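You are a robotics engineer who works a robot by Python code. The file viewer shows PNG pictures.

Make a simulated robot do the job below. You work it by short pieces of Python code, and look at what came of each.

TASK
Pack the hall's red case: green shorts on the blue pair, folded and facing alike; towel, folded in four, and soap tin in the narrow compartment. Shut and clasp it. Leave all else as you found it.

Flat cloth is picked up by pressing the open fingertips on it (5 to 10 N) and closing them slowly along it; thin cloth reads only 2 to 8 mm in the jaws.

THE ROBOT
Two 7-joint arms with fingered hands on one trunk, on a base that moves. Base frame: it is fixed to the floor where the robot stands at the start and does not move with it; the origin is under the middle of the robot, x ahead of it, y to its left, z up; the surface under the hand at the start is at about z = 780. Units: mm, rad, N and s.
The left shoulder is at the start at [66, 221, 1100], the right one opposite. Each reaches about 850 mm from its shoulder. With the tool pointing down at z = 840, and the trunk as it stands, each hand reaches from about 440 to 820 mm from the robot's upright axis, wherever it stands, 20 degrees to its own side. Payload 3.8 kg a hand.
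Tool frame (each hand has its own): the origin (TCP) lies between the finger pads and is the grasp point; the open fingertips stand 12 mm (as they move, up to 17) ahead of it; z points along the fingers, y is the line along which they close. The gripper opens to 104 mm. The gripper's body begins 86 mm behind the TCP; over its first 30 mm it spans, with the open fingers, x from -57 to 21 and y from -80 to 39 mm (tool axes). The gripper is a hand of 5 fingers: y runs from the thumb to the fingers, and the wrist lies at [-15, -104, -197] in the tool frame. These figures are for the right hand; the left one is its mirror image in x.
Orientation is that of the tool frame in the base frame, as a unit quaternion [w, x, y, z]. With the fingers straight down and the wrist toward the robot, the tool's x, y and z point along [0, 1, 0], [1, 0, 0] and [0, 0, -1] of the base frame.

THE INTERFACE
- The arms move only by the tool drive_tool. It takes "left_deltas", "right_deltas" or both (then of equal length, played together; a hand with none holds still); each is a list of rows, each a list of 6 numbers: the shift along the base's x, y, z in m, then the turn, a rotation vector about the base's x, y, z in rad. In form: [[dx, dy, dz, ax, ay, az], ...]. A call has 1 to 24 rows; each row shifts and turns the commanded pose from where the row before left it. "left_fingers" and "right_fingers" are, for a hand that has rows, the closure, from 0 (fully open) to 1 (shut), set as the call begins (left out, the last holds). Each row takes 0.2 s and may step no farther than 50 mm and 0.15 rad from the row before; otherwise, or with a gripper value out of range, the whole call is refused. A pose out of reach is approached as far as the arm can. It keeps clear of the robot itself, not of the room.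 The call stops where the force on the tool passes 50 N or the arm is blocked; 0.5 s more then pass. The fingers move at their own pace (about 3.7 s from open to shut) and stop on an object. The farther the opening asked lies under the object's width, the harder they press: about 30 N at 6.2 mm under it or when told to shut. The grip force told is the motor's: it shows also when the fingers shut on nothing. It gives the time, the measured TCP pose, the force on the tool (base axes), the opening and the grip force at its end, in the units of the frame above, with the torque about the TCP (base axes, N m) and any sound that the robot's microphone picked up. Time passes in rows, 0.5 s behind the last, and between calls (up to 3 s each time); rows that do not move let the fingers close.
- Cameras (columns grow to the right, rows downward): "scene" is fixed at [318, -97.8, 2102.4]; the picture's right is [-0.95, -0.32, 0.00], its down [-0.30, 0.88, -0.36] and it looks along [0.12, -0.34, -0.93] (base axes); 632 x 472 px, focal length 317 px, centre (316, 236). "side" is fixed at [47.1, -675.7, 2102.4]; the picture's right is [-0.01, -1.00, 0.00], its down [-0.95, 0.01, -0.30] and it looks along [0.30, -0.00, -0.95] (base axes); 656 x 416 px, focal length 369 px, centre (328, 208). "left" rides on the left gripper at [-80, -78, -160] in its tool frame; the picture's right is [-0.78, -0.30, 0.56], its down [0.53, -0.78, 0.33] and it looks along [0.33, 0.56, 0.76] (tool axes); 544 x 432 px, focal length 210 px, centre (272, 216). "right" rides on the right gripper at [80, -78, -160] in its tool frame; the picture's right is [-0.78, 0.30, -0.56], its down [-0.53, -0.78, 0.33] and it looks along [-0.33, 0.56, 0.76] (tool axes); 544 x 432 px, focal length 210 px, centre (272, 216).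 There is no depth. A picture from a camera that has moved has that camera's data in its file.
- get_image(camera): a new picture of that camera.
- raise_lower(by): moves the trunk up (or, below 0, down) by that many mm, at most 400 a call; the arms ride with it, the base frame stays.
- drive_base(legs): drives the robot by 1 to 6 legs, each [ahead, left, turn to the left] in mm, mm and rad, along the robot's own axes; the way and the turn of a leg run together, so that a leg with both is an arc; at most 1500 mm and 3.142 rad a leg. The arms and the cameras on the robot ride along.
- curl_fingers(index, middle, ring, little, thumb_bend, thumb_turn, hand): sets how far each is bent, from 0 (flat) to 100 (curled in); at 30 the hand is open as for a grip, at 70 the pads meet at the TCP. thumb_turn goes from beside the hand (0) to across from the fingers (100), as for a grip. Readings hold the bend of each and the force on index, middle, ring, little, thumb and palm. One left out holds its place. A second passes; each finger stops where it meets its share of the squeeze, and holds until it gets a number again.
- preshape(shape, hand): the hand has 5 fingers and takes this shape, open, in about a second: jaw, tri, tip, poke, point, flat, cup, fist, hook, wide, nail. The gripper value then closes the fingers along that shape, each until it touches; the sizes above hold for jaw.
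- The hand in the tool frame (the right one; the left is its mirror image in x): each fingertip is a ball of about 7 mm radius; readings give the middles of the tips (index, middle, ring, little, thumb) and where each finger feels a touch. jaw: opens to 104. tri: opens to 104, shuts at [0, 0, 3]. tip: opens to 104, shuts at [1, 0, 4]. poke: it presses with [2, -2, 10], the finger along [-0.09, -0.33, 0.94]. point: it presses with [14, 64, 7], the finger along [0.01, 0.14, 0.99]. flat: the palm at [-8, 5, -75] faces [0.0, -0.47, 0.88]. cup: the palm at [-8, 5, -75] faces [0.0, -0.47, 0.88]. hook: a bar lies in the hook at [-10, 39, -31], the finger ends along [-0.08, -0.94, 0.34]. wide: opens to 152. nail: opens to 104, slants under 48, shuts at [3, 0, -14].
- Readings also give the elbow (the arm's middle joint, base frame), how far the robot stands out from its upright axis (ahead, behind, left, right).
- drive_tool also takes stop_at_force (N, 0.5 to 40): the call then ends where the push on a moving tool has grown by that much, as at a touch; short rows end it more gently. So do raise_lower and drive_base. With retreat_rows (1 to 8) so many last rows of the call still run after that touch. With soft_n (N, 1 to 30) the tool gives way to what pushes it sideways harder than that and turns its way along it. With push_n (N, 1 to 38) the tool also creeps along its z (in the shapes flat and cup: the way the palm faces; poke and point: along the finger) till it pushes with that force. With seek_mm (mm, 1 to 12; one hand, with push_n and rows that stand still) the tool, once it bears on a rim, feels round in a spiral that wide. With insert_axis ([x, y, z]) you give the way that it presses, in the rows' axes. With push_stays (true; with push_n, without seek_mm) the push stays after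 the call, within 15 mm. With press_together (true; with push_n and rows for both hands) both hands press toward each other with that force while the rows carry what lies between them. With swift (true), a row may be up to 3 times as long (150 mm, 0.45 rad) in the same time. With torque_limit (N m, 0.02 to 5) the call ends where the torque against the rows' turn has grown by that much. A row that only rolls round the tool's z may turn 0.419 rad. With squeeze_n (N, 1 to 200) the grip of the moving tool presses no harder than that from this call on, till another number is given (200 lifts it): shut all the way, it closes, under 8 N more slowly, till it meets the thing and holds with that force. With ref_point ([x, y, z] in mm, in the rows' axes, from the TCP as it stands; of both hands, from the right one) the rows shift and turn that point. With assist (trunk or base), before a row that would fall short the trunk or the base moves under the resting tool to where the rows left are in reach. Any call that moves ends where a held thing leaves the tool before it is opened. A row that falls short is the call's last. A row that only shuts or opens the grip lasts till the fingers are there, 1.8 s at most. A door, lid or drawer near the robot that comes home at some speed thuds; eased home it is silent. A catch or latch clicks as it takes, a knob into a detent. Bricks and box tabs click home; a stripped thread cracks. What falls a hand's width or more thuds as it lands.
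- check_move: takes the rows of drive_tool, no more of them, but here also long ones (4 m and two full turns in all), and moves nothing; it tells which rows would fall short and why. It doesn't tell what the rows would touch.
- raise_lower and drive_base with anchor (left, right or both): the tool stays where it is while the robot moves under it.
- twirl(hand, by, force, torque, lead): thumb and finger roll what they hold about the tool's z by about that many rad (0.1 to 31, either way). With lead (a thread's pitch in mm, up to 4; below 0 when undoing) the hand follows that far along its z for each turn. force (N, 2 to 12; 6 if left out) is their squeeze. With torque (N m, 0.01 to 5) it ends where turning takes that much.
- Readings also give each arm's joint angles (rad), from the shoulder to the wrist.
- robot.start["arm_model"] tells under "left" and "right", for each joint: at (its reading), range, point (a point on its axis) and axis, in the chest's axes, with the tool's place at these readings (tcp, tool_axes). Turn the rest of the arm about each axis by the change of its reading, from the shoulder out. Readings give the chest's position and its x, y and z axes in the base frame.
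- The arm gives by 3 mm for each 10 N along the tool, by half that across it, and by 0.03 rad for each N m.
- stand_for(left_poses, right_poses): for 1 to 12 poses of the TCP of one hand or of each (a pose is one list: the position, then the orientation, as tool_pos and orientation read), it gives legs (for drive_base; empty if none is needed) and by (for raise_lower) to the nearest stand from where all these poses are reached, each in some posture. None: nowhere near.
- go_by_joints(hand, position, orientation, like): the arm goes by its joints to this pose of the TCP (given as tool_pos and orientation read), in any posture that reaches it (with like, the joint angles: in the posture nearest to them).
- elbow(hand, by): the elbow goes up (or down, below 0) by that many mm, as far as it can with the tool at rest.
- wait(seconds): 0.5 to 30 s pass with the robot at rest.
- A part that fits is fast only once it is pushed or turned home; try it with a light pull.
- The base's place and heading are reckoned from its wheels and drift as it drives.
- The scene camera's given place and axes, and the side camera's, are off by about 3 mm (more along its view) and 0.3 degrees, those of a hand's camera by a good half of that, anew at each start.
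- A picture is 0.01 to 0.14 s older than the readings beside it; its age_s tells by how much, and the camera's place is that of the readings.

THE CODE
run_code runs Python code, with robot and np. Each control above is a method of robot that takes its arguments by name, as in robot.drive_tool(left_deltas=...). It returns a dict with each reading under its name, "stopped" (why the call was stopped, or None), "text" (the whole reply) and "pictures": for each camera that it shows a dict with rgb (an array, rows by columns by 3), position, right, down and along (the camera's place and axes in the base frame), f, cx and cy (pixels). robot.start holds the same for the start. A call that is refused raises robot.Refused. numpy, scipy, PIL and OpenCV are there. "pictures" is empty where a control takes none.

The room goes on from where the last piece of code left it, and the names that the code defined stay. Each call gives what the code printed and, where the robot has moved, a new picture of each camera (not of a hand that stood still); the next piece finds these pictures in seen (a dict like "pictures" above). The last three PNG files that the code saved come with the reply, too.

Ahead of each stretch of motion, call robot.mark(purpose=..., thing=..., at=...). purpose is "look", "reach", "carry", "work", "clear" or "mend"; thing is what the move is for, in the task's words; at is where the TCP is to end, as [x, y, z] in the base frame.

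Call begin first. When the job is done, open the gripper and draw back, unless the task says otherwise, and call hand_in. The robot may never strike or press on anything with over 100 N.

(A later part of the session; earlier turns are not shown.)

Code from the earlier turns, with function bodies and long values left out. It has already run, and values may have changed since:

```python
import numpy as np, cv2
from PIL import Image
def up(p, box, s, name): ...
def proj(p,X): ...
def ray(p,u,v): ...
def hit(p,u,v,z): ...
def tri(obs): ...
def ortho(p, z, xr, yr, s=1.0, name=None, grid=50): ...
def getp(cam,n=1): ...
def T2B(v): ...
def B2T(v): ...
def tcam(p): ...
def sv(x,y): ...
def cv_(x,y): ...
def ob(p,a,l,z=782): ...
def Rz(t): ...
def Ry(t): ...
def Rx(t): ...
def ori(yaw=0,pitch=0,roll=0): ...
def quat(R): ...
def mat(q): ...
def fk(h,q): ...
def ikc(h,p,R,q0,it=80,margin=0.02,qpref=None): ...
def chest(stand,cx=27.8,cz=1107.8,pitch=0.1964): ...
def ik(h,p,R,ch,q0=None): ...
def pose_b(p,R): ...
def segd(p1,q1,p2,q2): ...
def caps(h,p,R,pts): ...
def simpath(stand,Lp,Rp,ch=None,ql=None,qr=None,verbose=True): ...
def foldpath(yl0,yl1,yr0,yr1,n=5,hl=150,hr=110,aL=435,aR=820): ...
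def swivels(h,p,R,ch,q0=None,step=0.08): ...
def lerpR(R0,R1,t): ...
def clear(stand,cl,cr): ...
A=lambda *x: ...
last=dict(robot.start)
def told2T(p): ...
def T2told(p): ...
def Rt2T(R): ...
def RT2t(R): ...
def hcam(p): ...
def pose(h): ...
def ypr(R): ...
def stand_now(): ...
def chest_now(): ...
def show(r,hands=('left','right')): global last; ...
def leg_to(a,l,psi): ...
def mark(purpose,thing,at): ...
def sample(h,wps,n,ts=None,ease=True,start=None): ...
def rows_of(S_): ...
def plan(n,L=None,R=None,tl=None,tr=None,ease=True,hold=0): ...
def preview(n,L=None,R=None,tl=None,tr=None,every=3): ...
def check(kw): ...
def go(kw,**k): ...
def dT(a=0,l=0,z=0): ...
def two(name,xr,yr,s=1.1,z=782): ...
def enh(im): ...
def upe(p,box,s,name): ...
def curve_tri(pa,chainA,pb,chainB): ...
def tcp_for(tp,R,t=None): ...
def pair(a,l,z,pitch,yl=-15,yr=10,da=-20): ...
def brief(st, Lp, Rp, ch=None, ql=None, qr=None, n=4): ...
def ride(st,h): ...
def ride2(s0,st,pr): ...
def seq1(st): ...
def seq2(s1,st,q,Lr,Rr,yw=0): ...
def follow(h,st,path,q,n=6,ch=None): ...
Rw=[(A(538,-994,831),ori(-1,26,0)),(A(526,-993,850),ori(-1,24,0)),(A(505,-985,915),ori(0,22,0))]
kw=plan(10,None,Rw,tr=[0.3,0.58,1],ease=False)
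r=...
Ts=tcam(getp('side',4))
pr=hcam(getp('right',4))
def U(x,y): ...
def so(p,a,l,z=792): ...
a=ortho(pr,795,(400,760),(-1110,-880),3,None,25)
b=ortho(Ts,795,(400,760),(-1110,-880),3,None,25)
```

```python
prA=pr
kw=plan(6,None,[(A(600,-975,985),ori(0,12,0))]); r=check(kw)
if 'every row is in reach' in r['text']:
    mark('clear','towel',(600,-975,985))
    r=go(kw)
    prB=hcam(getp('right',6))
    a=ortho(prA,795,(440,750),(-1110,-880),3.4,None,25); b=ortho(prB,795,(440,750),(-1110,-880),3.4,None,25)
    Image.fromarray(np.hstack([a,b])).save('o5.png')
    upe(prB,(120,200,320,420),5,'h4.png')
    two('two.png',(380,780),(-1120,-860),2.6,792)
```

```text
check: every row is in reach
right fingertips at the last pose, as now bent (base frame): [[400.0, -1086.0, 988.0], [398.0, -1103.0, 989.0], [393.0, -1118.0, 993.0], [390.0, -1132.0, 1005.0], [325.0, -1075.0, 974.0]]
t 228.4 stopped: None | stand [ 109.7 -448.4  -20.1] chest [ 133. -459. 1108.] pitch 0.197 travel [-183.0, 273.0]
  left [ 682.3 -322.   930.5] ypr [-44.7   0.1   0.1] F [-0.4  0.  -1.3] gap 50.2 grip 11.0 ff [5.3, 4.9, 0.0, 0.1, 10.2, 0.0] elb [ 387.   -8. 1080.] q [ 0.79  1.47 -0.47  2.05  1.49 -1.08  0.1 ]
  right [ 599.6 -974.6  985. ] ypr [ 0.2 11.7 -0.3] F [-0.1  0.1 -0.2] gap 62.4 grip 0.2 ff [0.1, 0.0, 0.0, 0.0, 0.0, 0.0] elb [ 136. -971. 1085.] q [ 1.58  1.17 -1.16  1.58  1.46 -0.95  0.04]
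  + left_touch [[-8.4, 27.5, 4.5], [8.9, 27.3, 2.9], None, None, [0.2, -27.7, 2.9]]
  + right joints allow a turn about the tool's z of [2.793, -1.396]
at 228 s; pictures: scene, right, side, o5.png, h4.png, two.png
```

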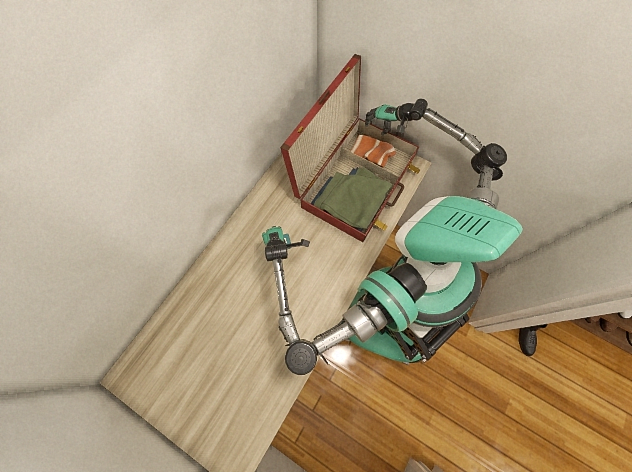

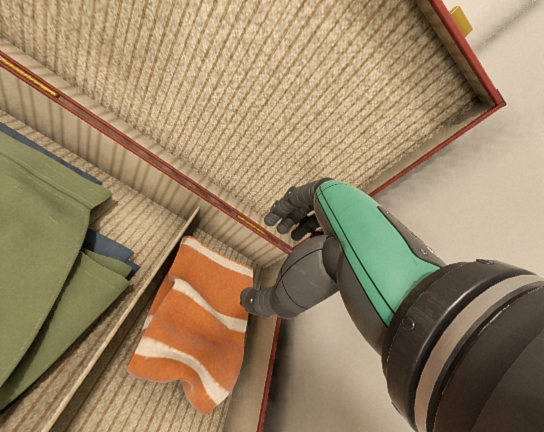

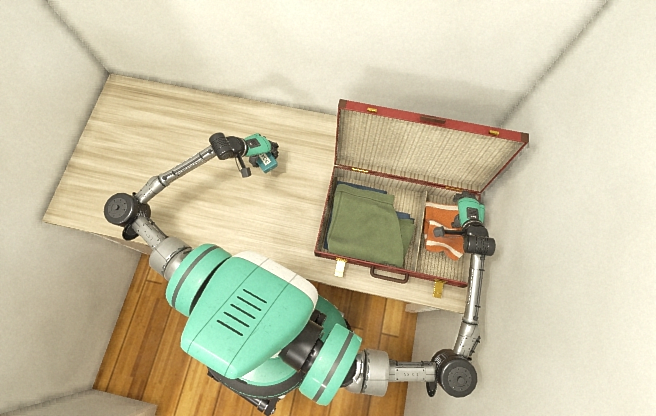

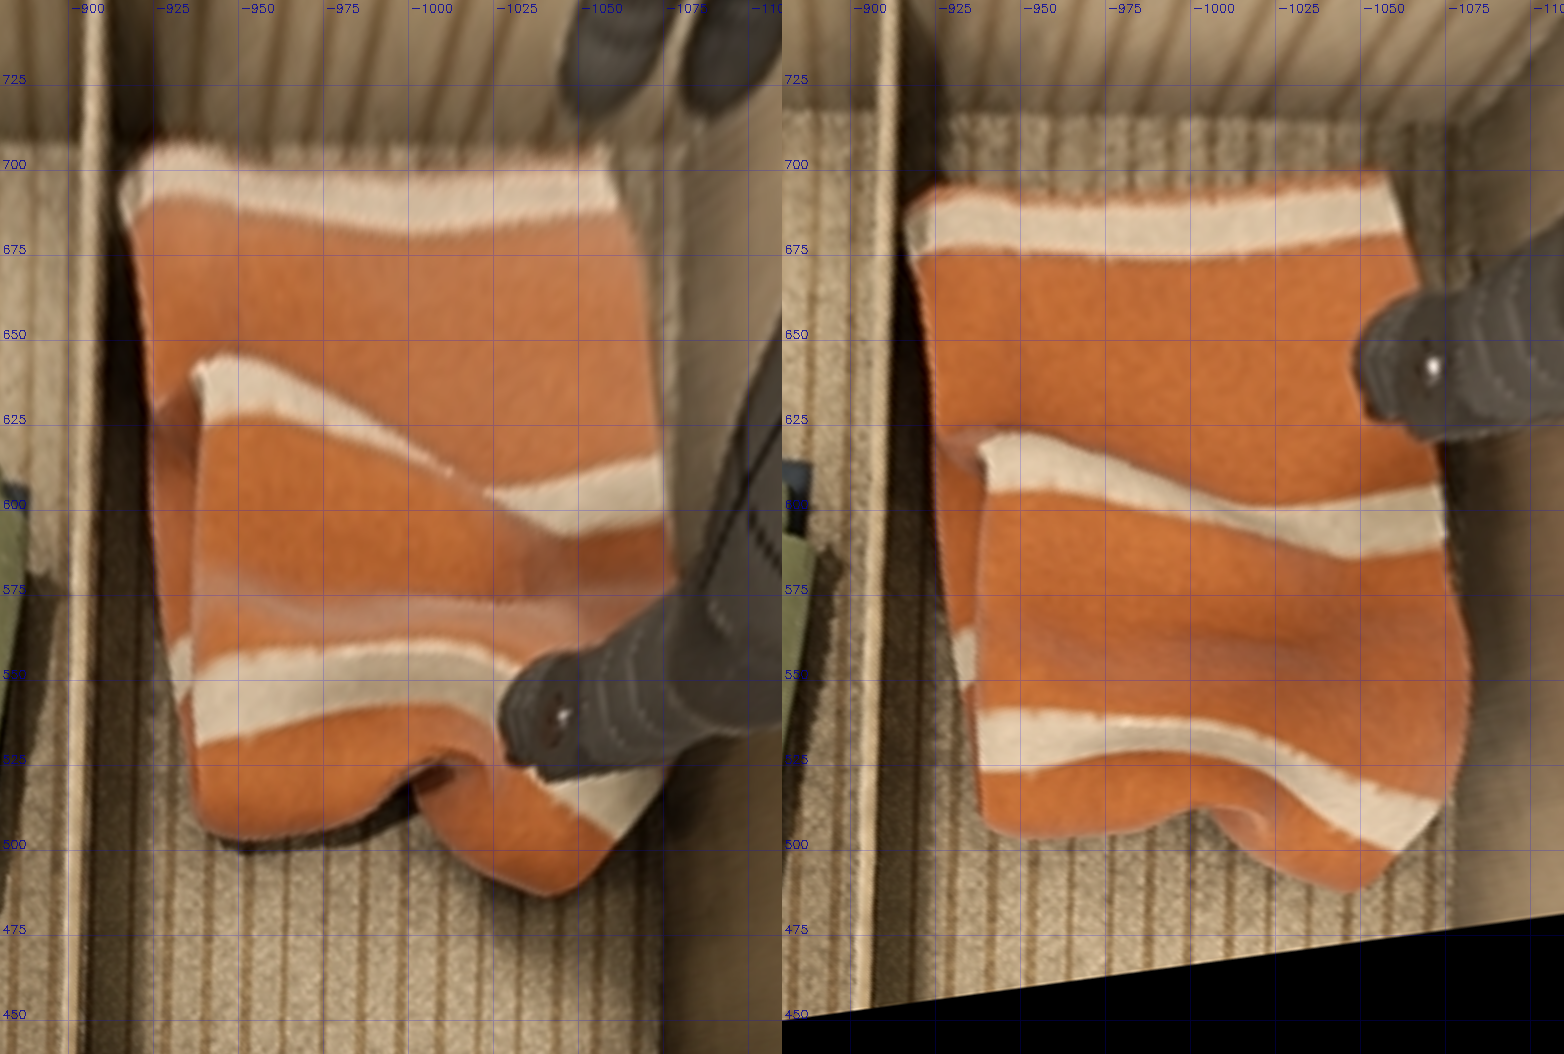

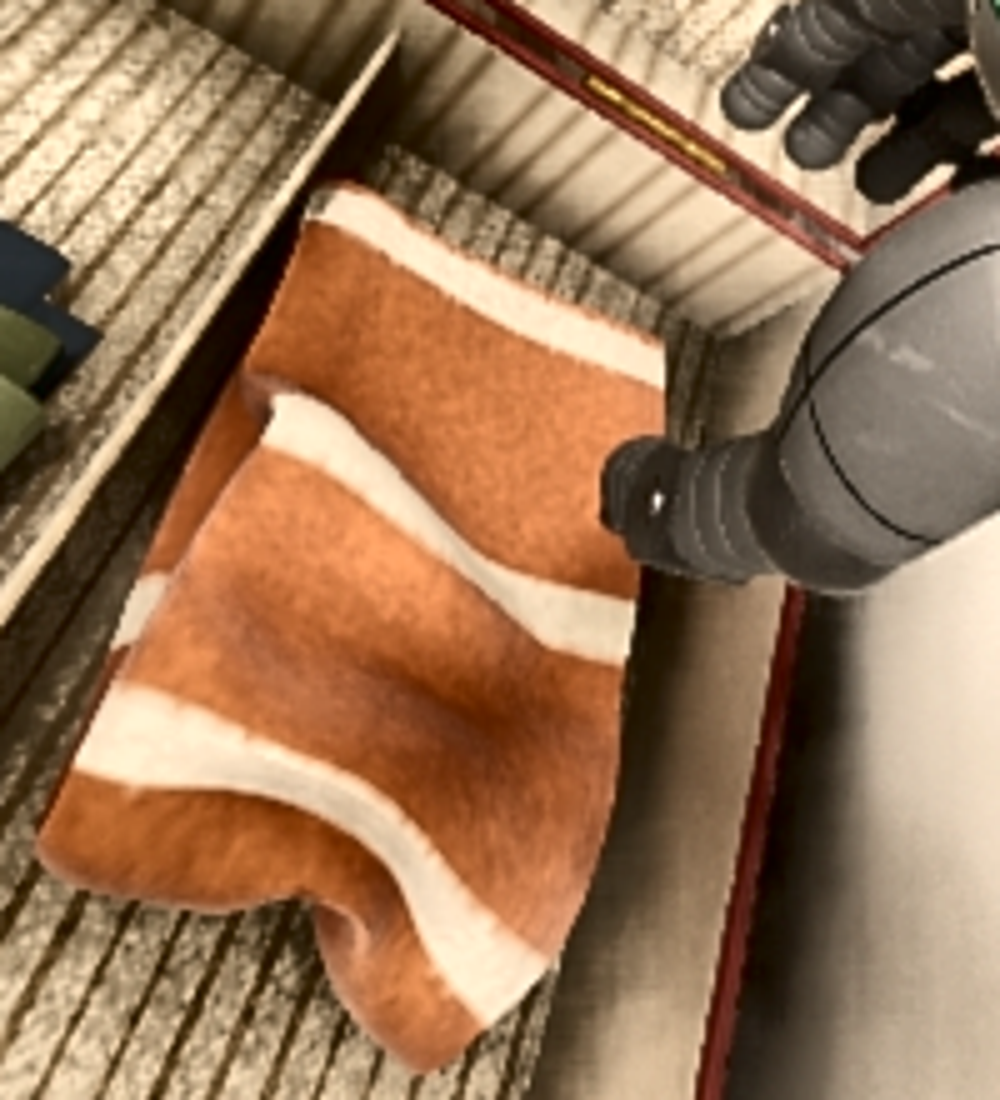

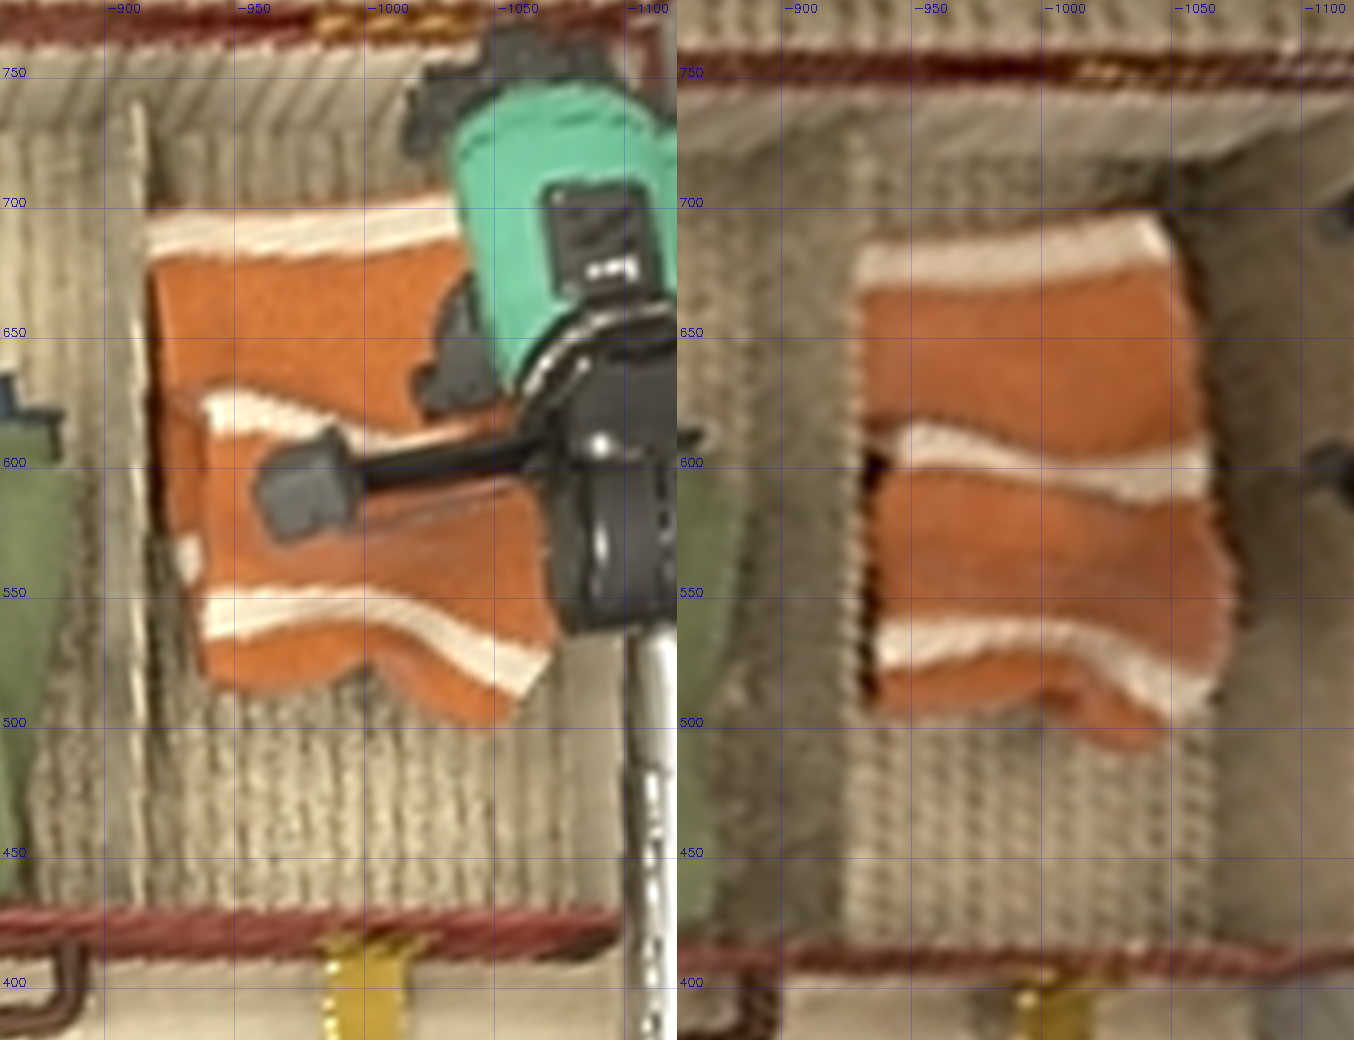

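```python
print(prA['position'],prB['position'])
def edges(p,l,z,ar):
    aa=np.arange(ar[0],ar[1],0.25); P=np.stack([aa,np.full_like(aa,l),np.full_like(aa,z)],-1)
    uv=proj(p,P).astype(np.float32)
    im=cv2.remap(p['rgb'].astype(np.float32),uv[None,:,0]-0.5,uv[None,:,1]-0.5,cv2.INTER_CUBIC)[0]
    w=im[:,2]/im[:,0]
    lo,hi=np.percentile(w,15),w.max(); th=(lo+hi)/2
    i=np.where(w>th)[0]
    return aa[i[0]],aa[i[-1]]
def ht(a1,a2,z0=795):
    (xa,_,za),(xb,_,zb)=prA['position'],prB['position']
    sa=(a1-xa)/(za-z0); sb=(a2-xb)/(zb-z0)
    dz=(a1-a2)/(sa-sb); return round(a1-sa*dz,1),round(z0+dz,1)
print('floor/back wall',ht(707,717))
for l in range(-925,-1060,-12):
    e1=edges(prA,l,795,(660,698)); e2=edges(prB,l-2,795,(660,688))
    print(l,'s5 near',ht(e1[0],e2[0]),end=' | ')
    try:
        e1=edges(prA,l,795,(580,655)); e2=edges(prB,l-2,795,(575,635)); print('s4',ht(e1[0],e2[0]),ht(e1[1],e2[1]),end=' | ')
        e1=edges(prA,l,795,(520,568)); e2=edges(prB,l-2,795,(508,550)); print('s3',ht(e1[0],e2[0]),ht(e1[1],e2[1]))
    except Exception as e: print()
print('s4 right end',ht(596,589),ht(616,607),' s2 left',ht(547,549),ht(563,565),'s3 right',ht(504,499.5),ht(525,515))
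```

```text
[ 372.60059937 -905.14979785 1033.5       ] [ 491.02213488 -893.95426625 1125.2       ]
floor/back wall (np.float64(726.5), np.float64(781.1))
-925 s5 near (np.float64(666.7), np.float64(812.8)) | s4 (np.float64(574.6), np.float64(814.2)) (np.float64(616.2), np.float64(811.5)) | s3 (np.float64(506.9), np.float64(816.2)) (np.float64(546.6), np.float64(801.9))
-937 s5 near (np.float64(667.2), np.float64(812.8)) | s4 (np.float64(639.5), np.float64(726.6)) (np.float64(610.9), np.float64(823.5)) | s3 (np.float64(506.0), np.float64(833.9)) (np.float64(534.9), np.float64(832.6))
-949 s5 near (np.float64(666.5), np.float64(811.1)) | s4 (np.float64(595.3), np.float64(825.7)) (np.float64(610.5), np.float64(825.8)) | s3 (np.float64(521.5), np.float64(813.2)) (np.float64(537.5), np.float64(821.1))
-961 s5 near (np.float64(667.8), np.float64(809.2)) | s4 (np.float64(594.7), np.float64(826.1)) (np.float64(608.1), np.float64(825.4)) | s3 (np.float64(523.8), np.float64(813.1)) (np.float64(536.3), np.float64(824.6))
-973 s5 near (np.float64(667.1), np.float64(808.3)) | s4 (np.float64(593.3), np.float64(824.4)) (np.float64(606.0), np.float64(822.5)) | s3 (np.float64(526.4), np.float64(813.8)) (np.float64(533.3), np.float64(837.1))
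-985 s5 near (np.float64(667.5), np.float64(806.7)) | s4 (np.float64(591.2), np.float64(822.9)) (np.float64(602.2), np.float64(821.2)) | s3 (np.float64(527.0), np.float64(816.1)) (np.float64(533.1), np.float64(837.4))
-997 s5 near (np.float64(668.4), np.float64(805.1)) | s4 (np.float64(589.4), np.float64(820.9)) (np.float64(598.8), np.float64(818.2)) | s3 (np.float64(505.3), np.float64(848.4)) (np.float64(532.3), np.float64(838.4))
-1009 s5 near (np.float64(670.5), np.float64(803.5)) | s4 (np.float64(589.1), np.float64(814.3)) (np.float64(596.3), np.float64(814.8)) | s3 (np.float64(524.0), np.float64(822.2)) (np.float64(531.3), np.float64(834.1))
-1021 s5 near (np.float64(671.6), np.float64(803.8)) | s4 (np.float64(587.8), np.float64(808.1)) (np.float64(597.1), np.float64(806.8)) | s3 (np.float64(519.3), np.float64(823.5)) (np.float64(527.8), np.float64(835.7))
-1033 s5 near (np.float64(673.7), np.float64(803.4)) | s4 (np.float64(584.6), np.float64(808.9)) (np.float64(598.5), np.float64(803.9)) | s3 (np.float64(511.1), np.float64(819.9)) (np.float64(523.0), np.float64(835.8))
-1045 s5 near (np.float64(676.2), np.float64(802.1)) | s4 (np.float64(582.9), np.float64(805.6)) (np.float64(600.0), np.float64(804.6)) | s3 (np.float64(506.9), np.float64(816.2)) (np.float64(518.2), np.float64(828.2))
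-1057 s5 near (np.float64(677.8), np.float64(801.8)) | s4 (np.float64(584.1), np.float64(806.7)) (np.float64(651.1), np.float64(757.5)) | s3 (np.float64(506.9), np.float64(816.2)) (np.float64(513.1), np.float64(852.8))
s4 right end (np.float64(585.8), np.float64(805.9)) (np.float64(602.3), np.float64(808.4))  s2 left (np.float64(549.6), np.float64(791.4)) (np.float64(565.8), np.float64(791.5)) s3 right (np.float64(499.3), np.float64(803.6)) (np.float64(513.7), np.float64(812.7))
at 228 s; pictures: none, as the robot has not moved
```

```python
Rw=[(A(535,-988,895),ori(-1,-8,0)),(A(512,-990,853),ori(-1,-12,0)),(A(490,-990,823),ori(-1,-12,0))]
tr=[0.42,0.68,1]
kw=plan(14,None,Rw,tr=tr,hold=1); r=check(kw)
preview(14,None,Rw,tr=tr,every=5)
if 'every row is in reach' in r['text']:
    mark('work','towel',(490,-990,823))
    r=go(kw)
    pr=hcam(getp('right',3)); up(pr,(100,100,400,400),4,'h.png')
    two('two.png',(380,780),(-1120,-860),2.6,792)
```

```text
check: every row is in reach
right fingertips at the last pose, as now bent (base frame): [[288.0, -1077.0, 811.0], [285.0, -1094.0, 810.0], [282.0, -1110.0, 814.0], [283.0, -1125.0, 826.0], [214.0, -1065.0, 828.0]]
[ 682. -322.  930.] [ 547. -986.  913.] err 0 0 elb [ 386.   -8. 1080.] [ 135. -971. 1080.] {'arms': (342, 'upper', 'upper'), 'wallL': (419, 'elbow'), 'wallR': (62, 'hand'), 'table': (228, 'elbow'), 'torso': (308, 'elbow')} 
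     [ 0.79  1.47 -0.47  2.05  1.49 -1.07  0.1 ] [ 1.55  1.18 -1.24  1.54  1.47 -1.15  0.02]
[ 682. -322.  930.] [ 506. -990.  844.] err 0 0 elb [ 386.   -8. 1080.] [ 117. -972. 1069.] {'arms': (342, 'upper', 'upper'), 'wallL': (419, 'elbow'), 'wallR': (59, 'hand'), 'table': (191, 'wrist'), 'torso': (308, 'elbow')} 
     [ 0.79  1.47 -0.47  2.05  1.49 -1.07  0.1 ] [ 1.45  1.23 -1.3   1.58  1.46 -1.11  0.01]
[ 682. -322.  930.] [ 490. -990.  823.] err 0 0 elb [ 386.   -8. 1080.] [ 102. -972. 1068.] {'arms': (342, 'upper', 'upper'), 'wallL': (419, 'elbow'), 'wallR': (59, 'hand'), 'table': (170, 'wrist'), 'torso': (308, 'elbow')} 
     [ 0.79  1.47 -0.47  2.05  1.49 -1.07  0.1 ] [ 1.41  1.28 -1.32  1.63  1.46 -1.05  0.01]
t 231.7 stopped: None | stand [ 109.8 -448.4  -20.1] chest [ 133. -459. 1108.] pitch 0.197 travel [-183.0, 273.0]
  left [ 682.5 -321.6  930. ] ypr [-44.7   0.1  -0. ] F [-0.5 -0.  -1.4] gap 50.7 grip 10.8 ff [6.0, 4.4, 0.1, 0.0, 10.4, 0.1] elb [ 386.   -9. 1080.] q [ 0.79  1.47 -0.47  2.05  1.49 -1.07  0.1 ]
  right [ 492.1 -990.   825.5] ypr [ -1.1 -11.6   0.1] F [1.8 0.4 4.7] gap 62.6 grip 0.0 ff [0.1, 0.0, 0.1, 0.1, 0.1, 0.1] elb [ 102. -972. 1065.] q [ 1.37  1.28 -1.26  1.63  1.45 -1.06  0.01]
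  + left_touch [[-7.8, 27.9, 4.0], [7.1, 27.0, 4.0], None, None, [0.0, -27.7, 2.3]]
  + right joints allow a turn about the tool's z of [2.967, -1.571]
at 232 s; pictures: scene, right, side, h.png, two.png
```

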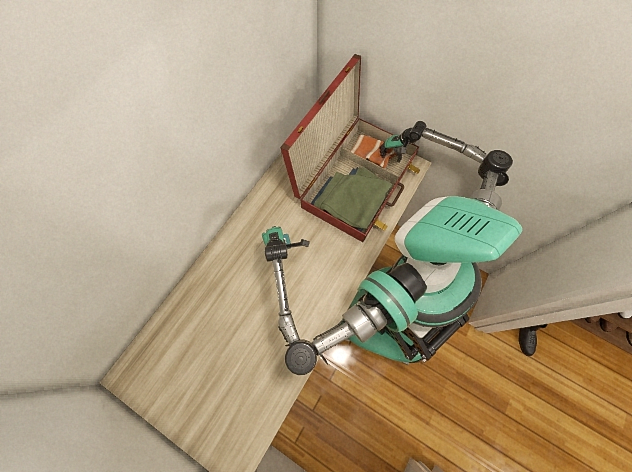

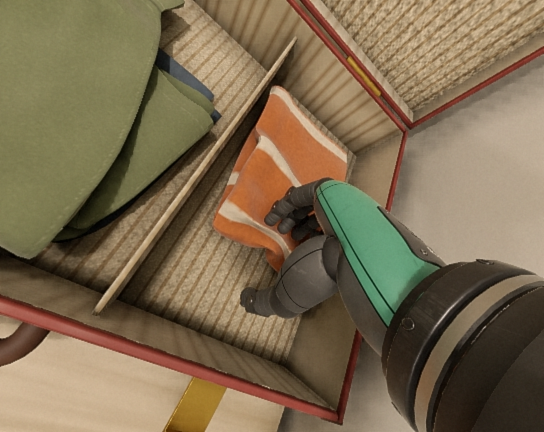

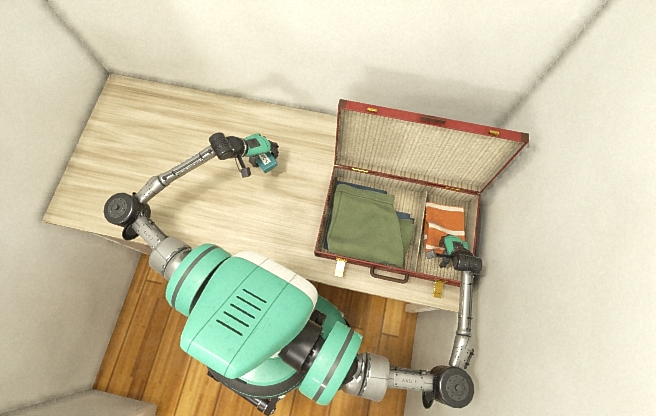

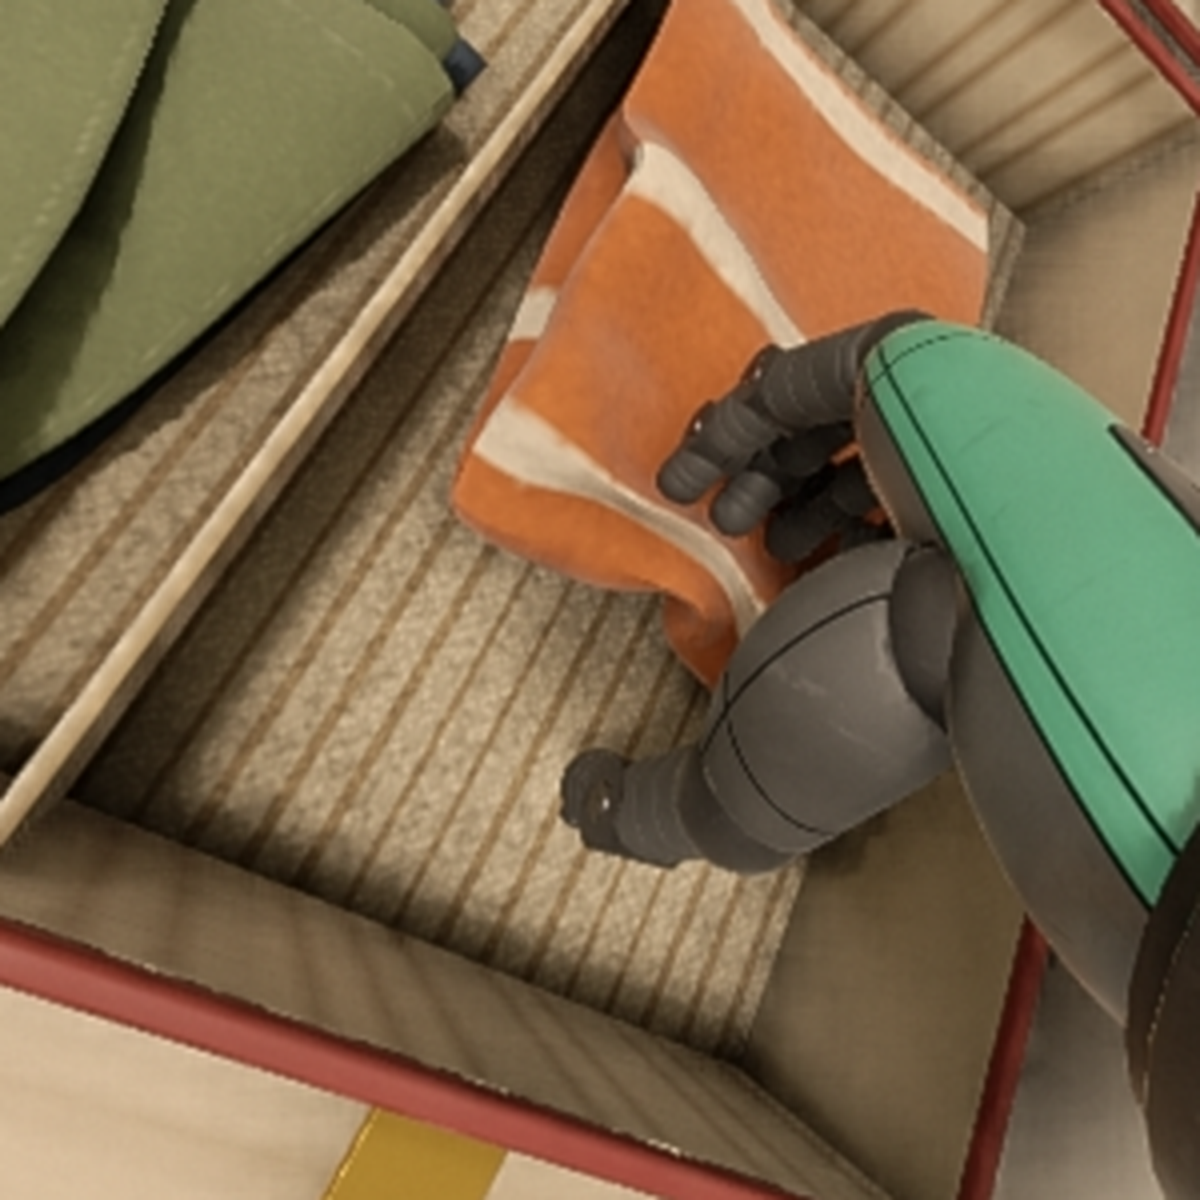

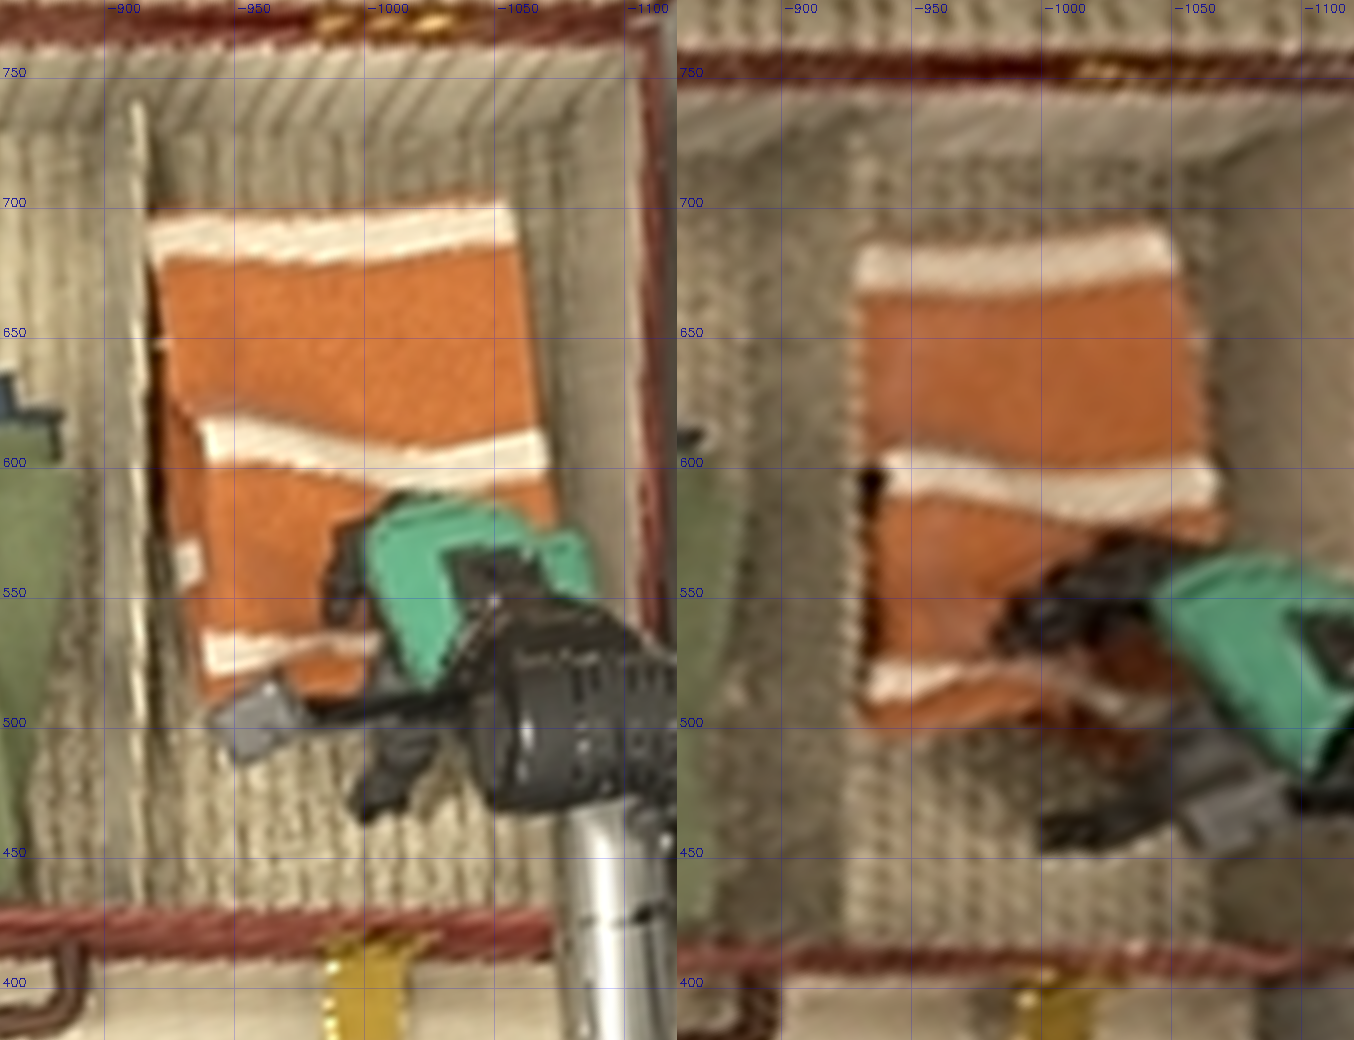

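```python
Rw=[(A(496,-990,856),ori(-1,-12,0)),(A(555,-986,872),ori(-1,-13,0)),(A(608,-982,850),ori(-1,-14,0)),(A(612,-982,819),ori(-1,-14,0))]
tr=[0.22,0.48,0.75,1]
kw=plan(12,None,Rw,tr=tr,hold=1); r=check(kw)
if 'every row is in reach' in r['text']:
    mark('work','towel',(640,-990,819))
    r=go(kw)
    pr=hcam(getp('right',3)); 
    two('two.png',(380,780),(-1120,-860),2.6,792)
```

```text
check: every row is in reach
right fingertips at the last pose, as now bent (base frame): [[407.0, -1095.0, 802.0], [404.0, -1112.0, 802.0], [401.0, -1128.0, 806.0], [402.0, -1144.0, 817.0], [333.0, -1084.0, 822.0]]
t 234.8 stopped: None | stand [ 109.7 -448.4  -20.1] chest [ 132. -458. 1108.] pitch 0.196 travel [-183.0, 273.0]
  left [ 681.9 -321.6  930.3] ypr [-44.7   0.1  -0. ] F [-0.1  0.2 -1.4] gap 50.7 grip 11.8 ff [5.9, 4.5, 0.1, 0.1, 10.4, 0.1] elb [ 386.   -9. 1080.] q [ 0.79  1.47 -0.47  2.05  1.49 -1.07  0.1 ]
  right [ 610.9 -982.5  818.8] ypr [ -1.1 -13.8  -0.3] F [-1.2 -0.6  5.8] gap 61.2 grip 0.1 ff [0.0, 0.1, 0.1, 0.0, 0.0, 0.1] elb [ 233. -933. 1046.] q [ 1.48  0.8  -1.27  1.07  1.39 -1.16 -0.09]
  + left_touch [[-7.5, 28.0, 3.5], [7.8, 27.2, 4.4], None, None, [-0.9, -27.5, 2.3]]
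  + right joints allow a turn about the tool's z of [1.745, -0.524]
at 235 s; pictures: scene, right, side, two.png
```

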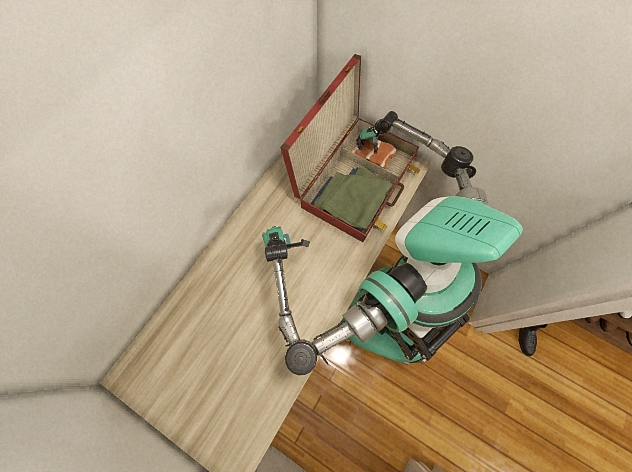

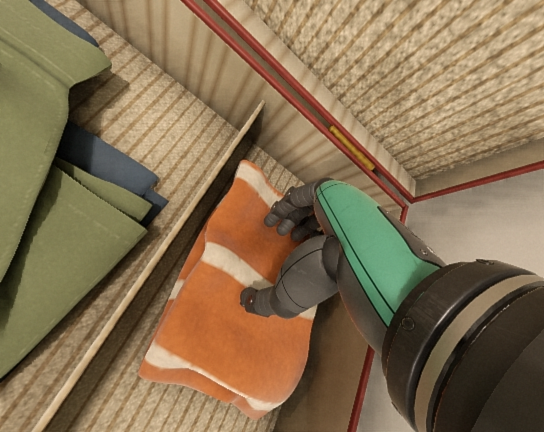

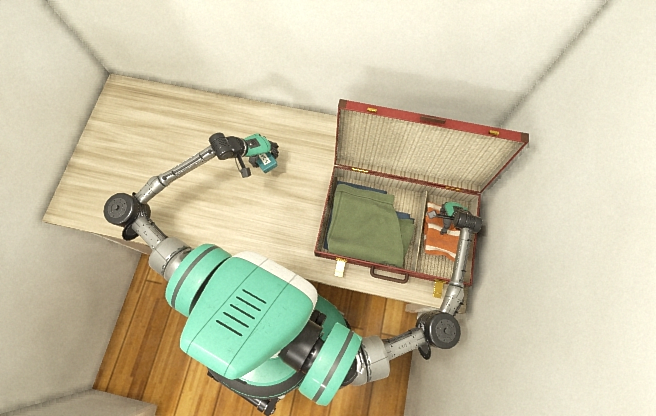

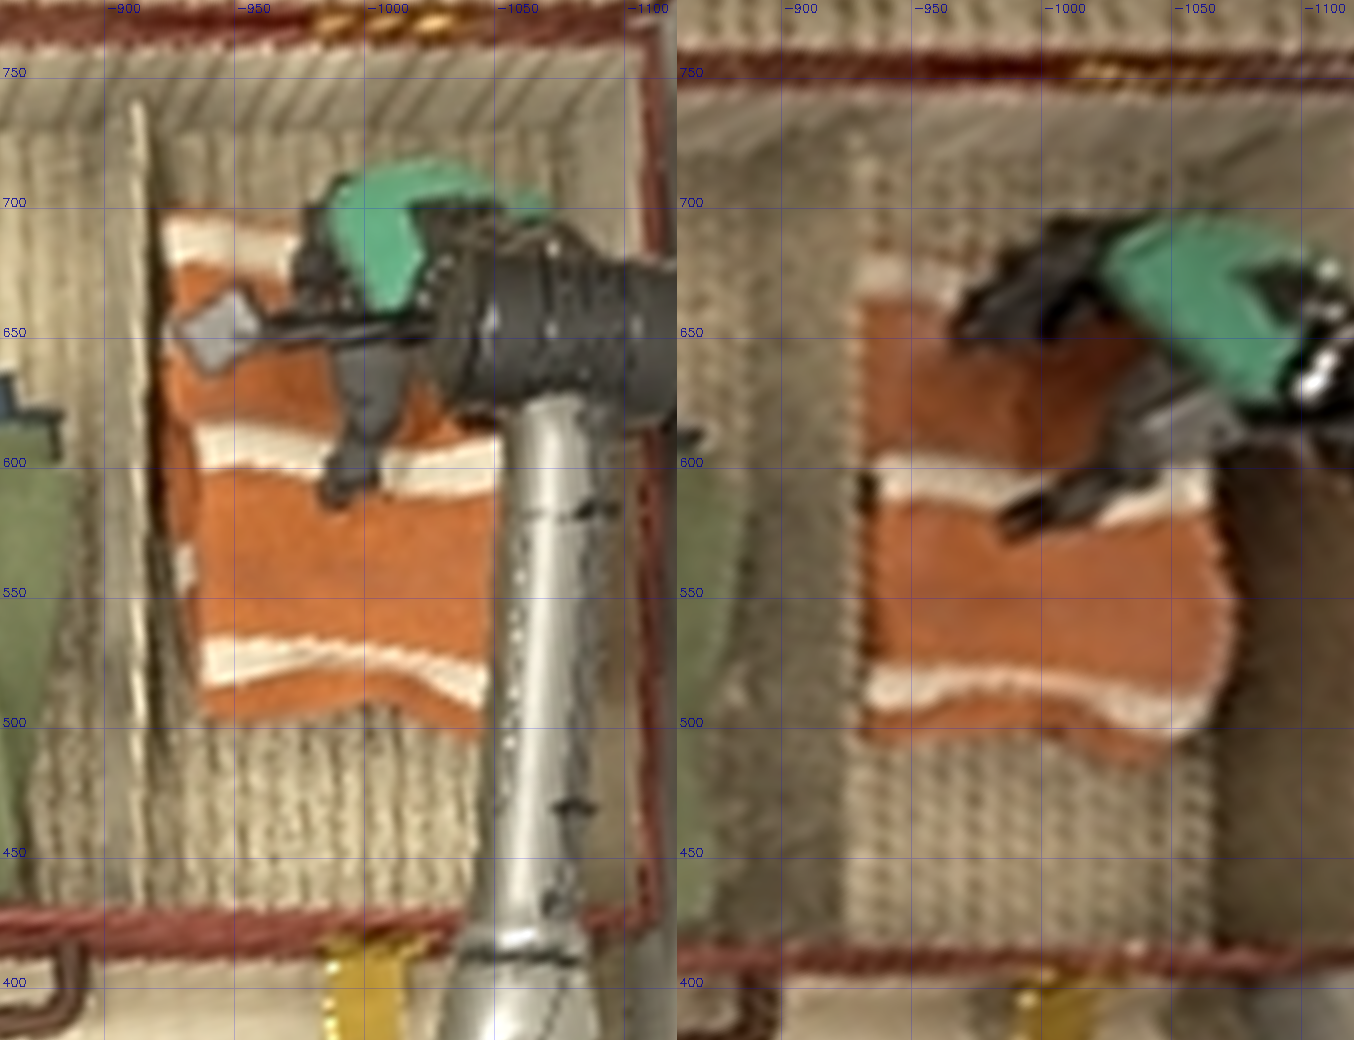

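```python
r=go(dict(right_deltas=[dT(2,0,0),dT(4,-0.5,0),dT(5,-0.7,0),dT(5,-0.7,0),dT(5,-0.7,0),dT(4,-0.4,0),dT(2,0,0)]))
pr=hcam(getp('right',3)); up(pr,(100,130,400,430),4,'h.png')
two('two.png',(380,780),(-1120,-860),2.6,792)
```

```text
t 236.8 stopped: None | stand [ 109.7 -448.4  -20.1] chest [ 132. -458. 1108.] pitch 0.195 travel [-183.0, 273.0]
  left [ 681.5 -321.2  930.4] ypr [-44.7   0.1  -0. ] F [-0.2  0.1 -1.4] gap 50.7 grip 10.7 ff [5.9, 4.5, 0.0, 0.0, 10.4, 0.1] elb [ 386.   -9. 1080.] q [ 0.79  1.47 -0.47  2.05  1.49 -1.07  0.1 ]
  right [ 637.1 -985.3  819.3] ypr [ -1.1 -13.9  -0.2] F [-3.1  0.6  6.4] gap 62.4 grip 0.1 ff [0.0, 0.0, 0.1, 0.1, 0.0, 0.0] elb [ 266. -912. 1047.] q [ 1.51  0.67 -1.26  0.87  1.39 -1.16 -0.18]
  + left_touch [[-7.6, 28.0, 4.1], [6.9, 28.7, 4.0], None, None, [-0.1, -28.1, 1.5]]
  + right joints allow a turn about the tool's z of [1.571, -0.349]
at 237 s; pictures: scene, right, side, h.png, two.png
```

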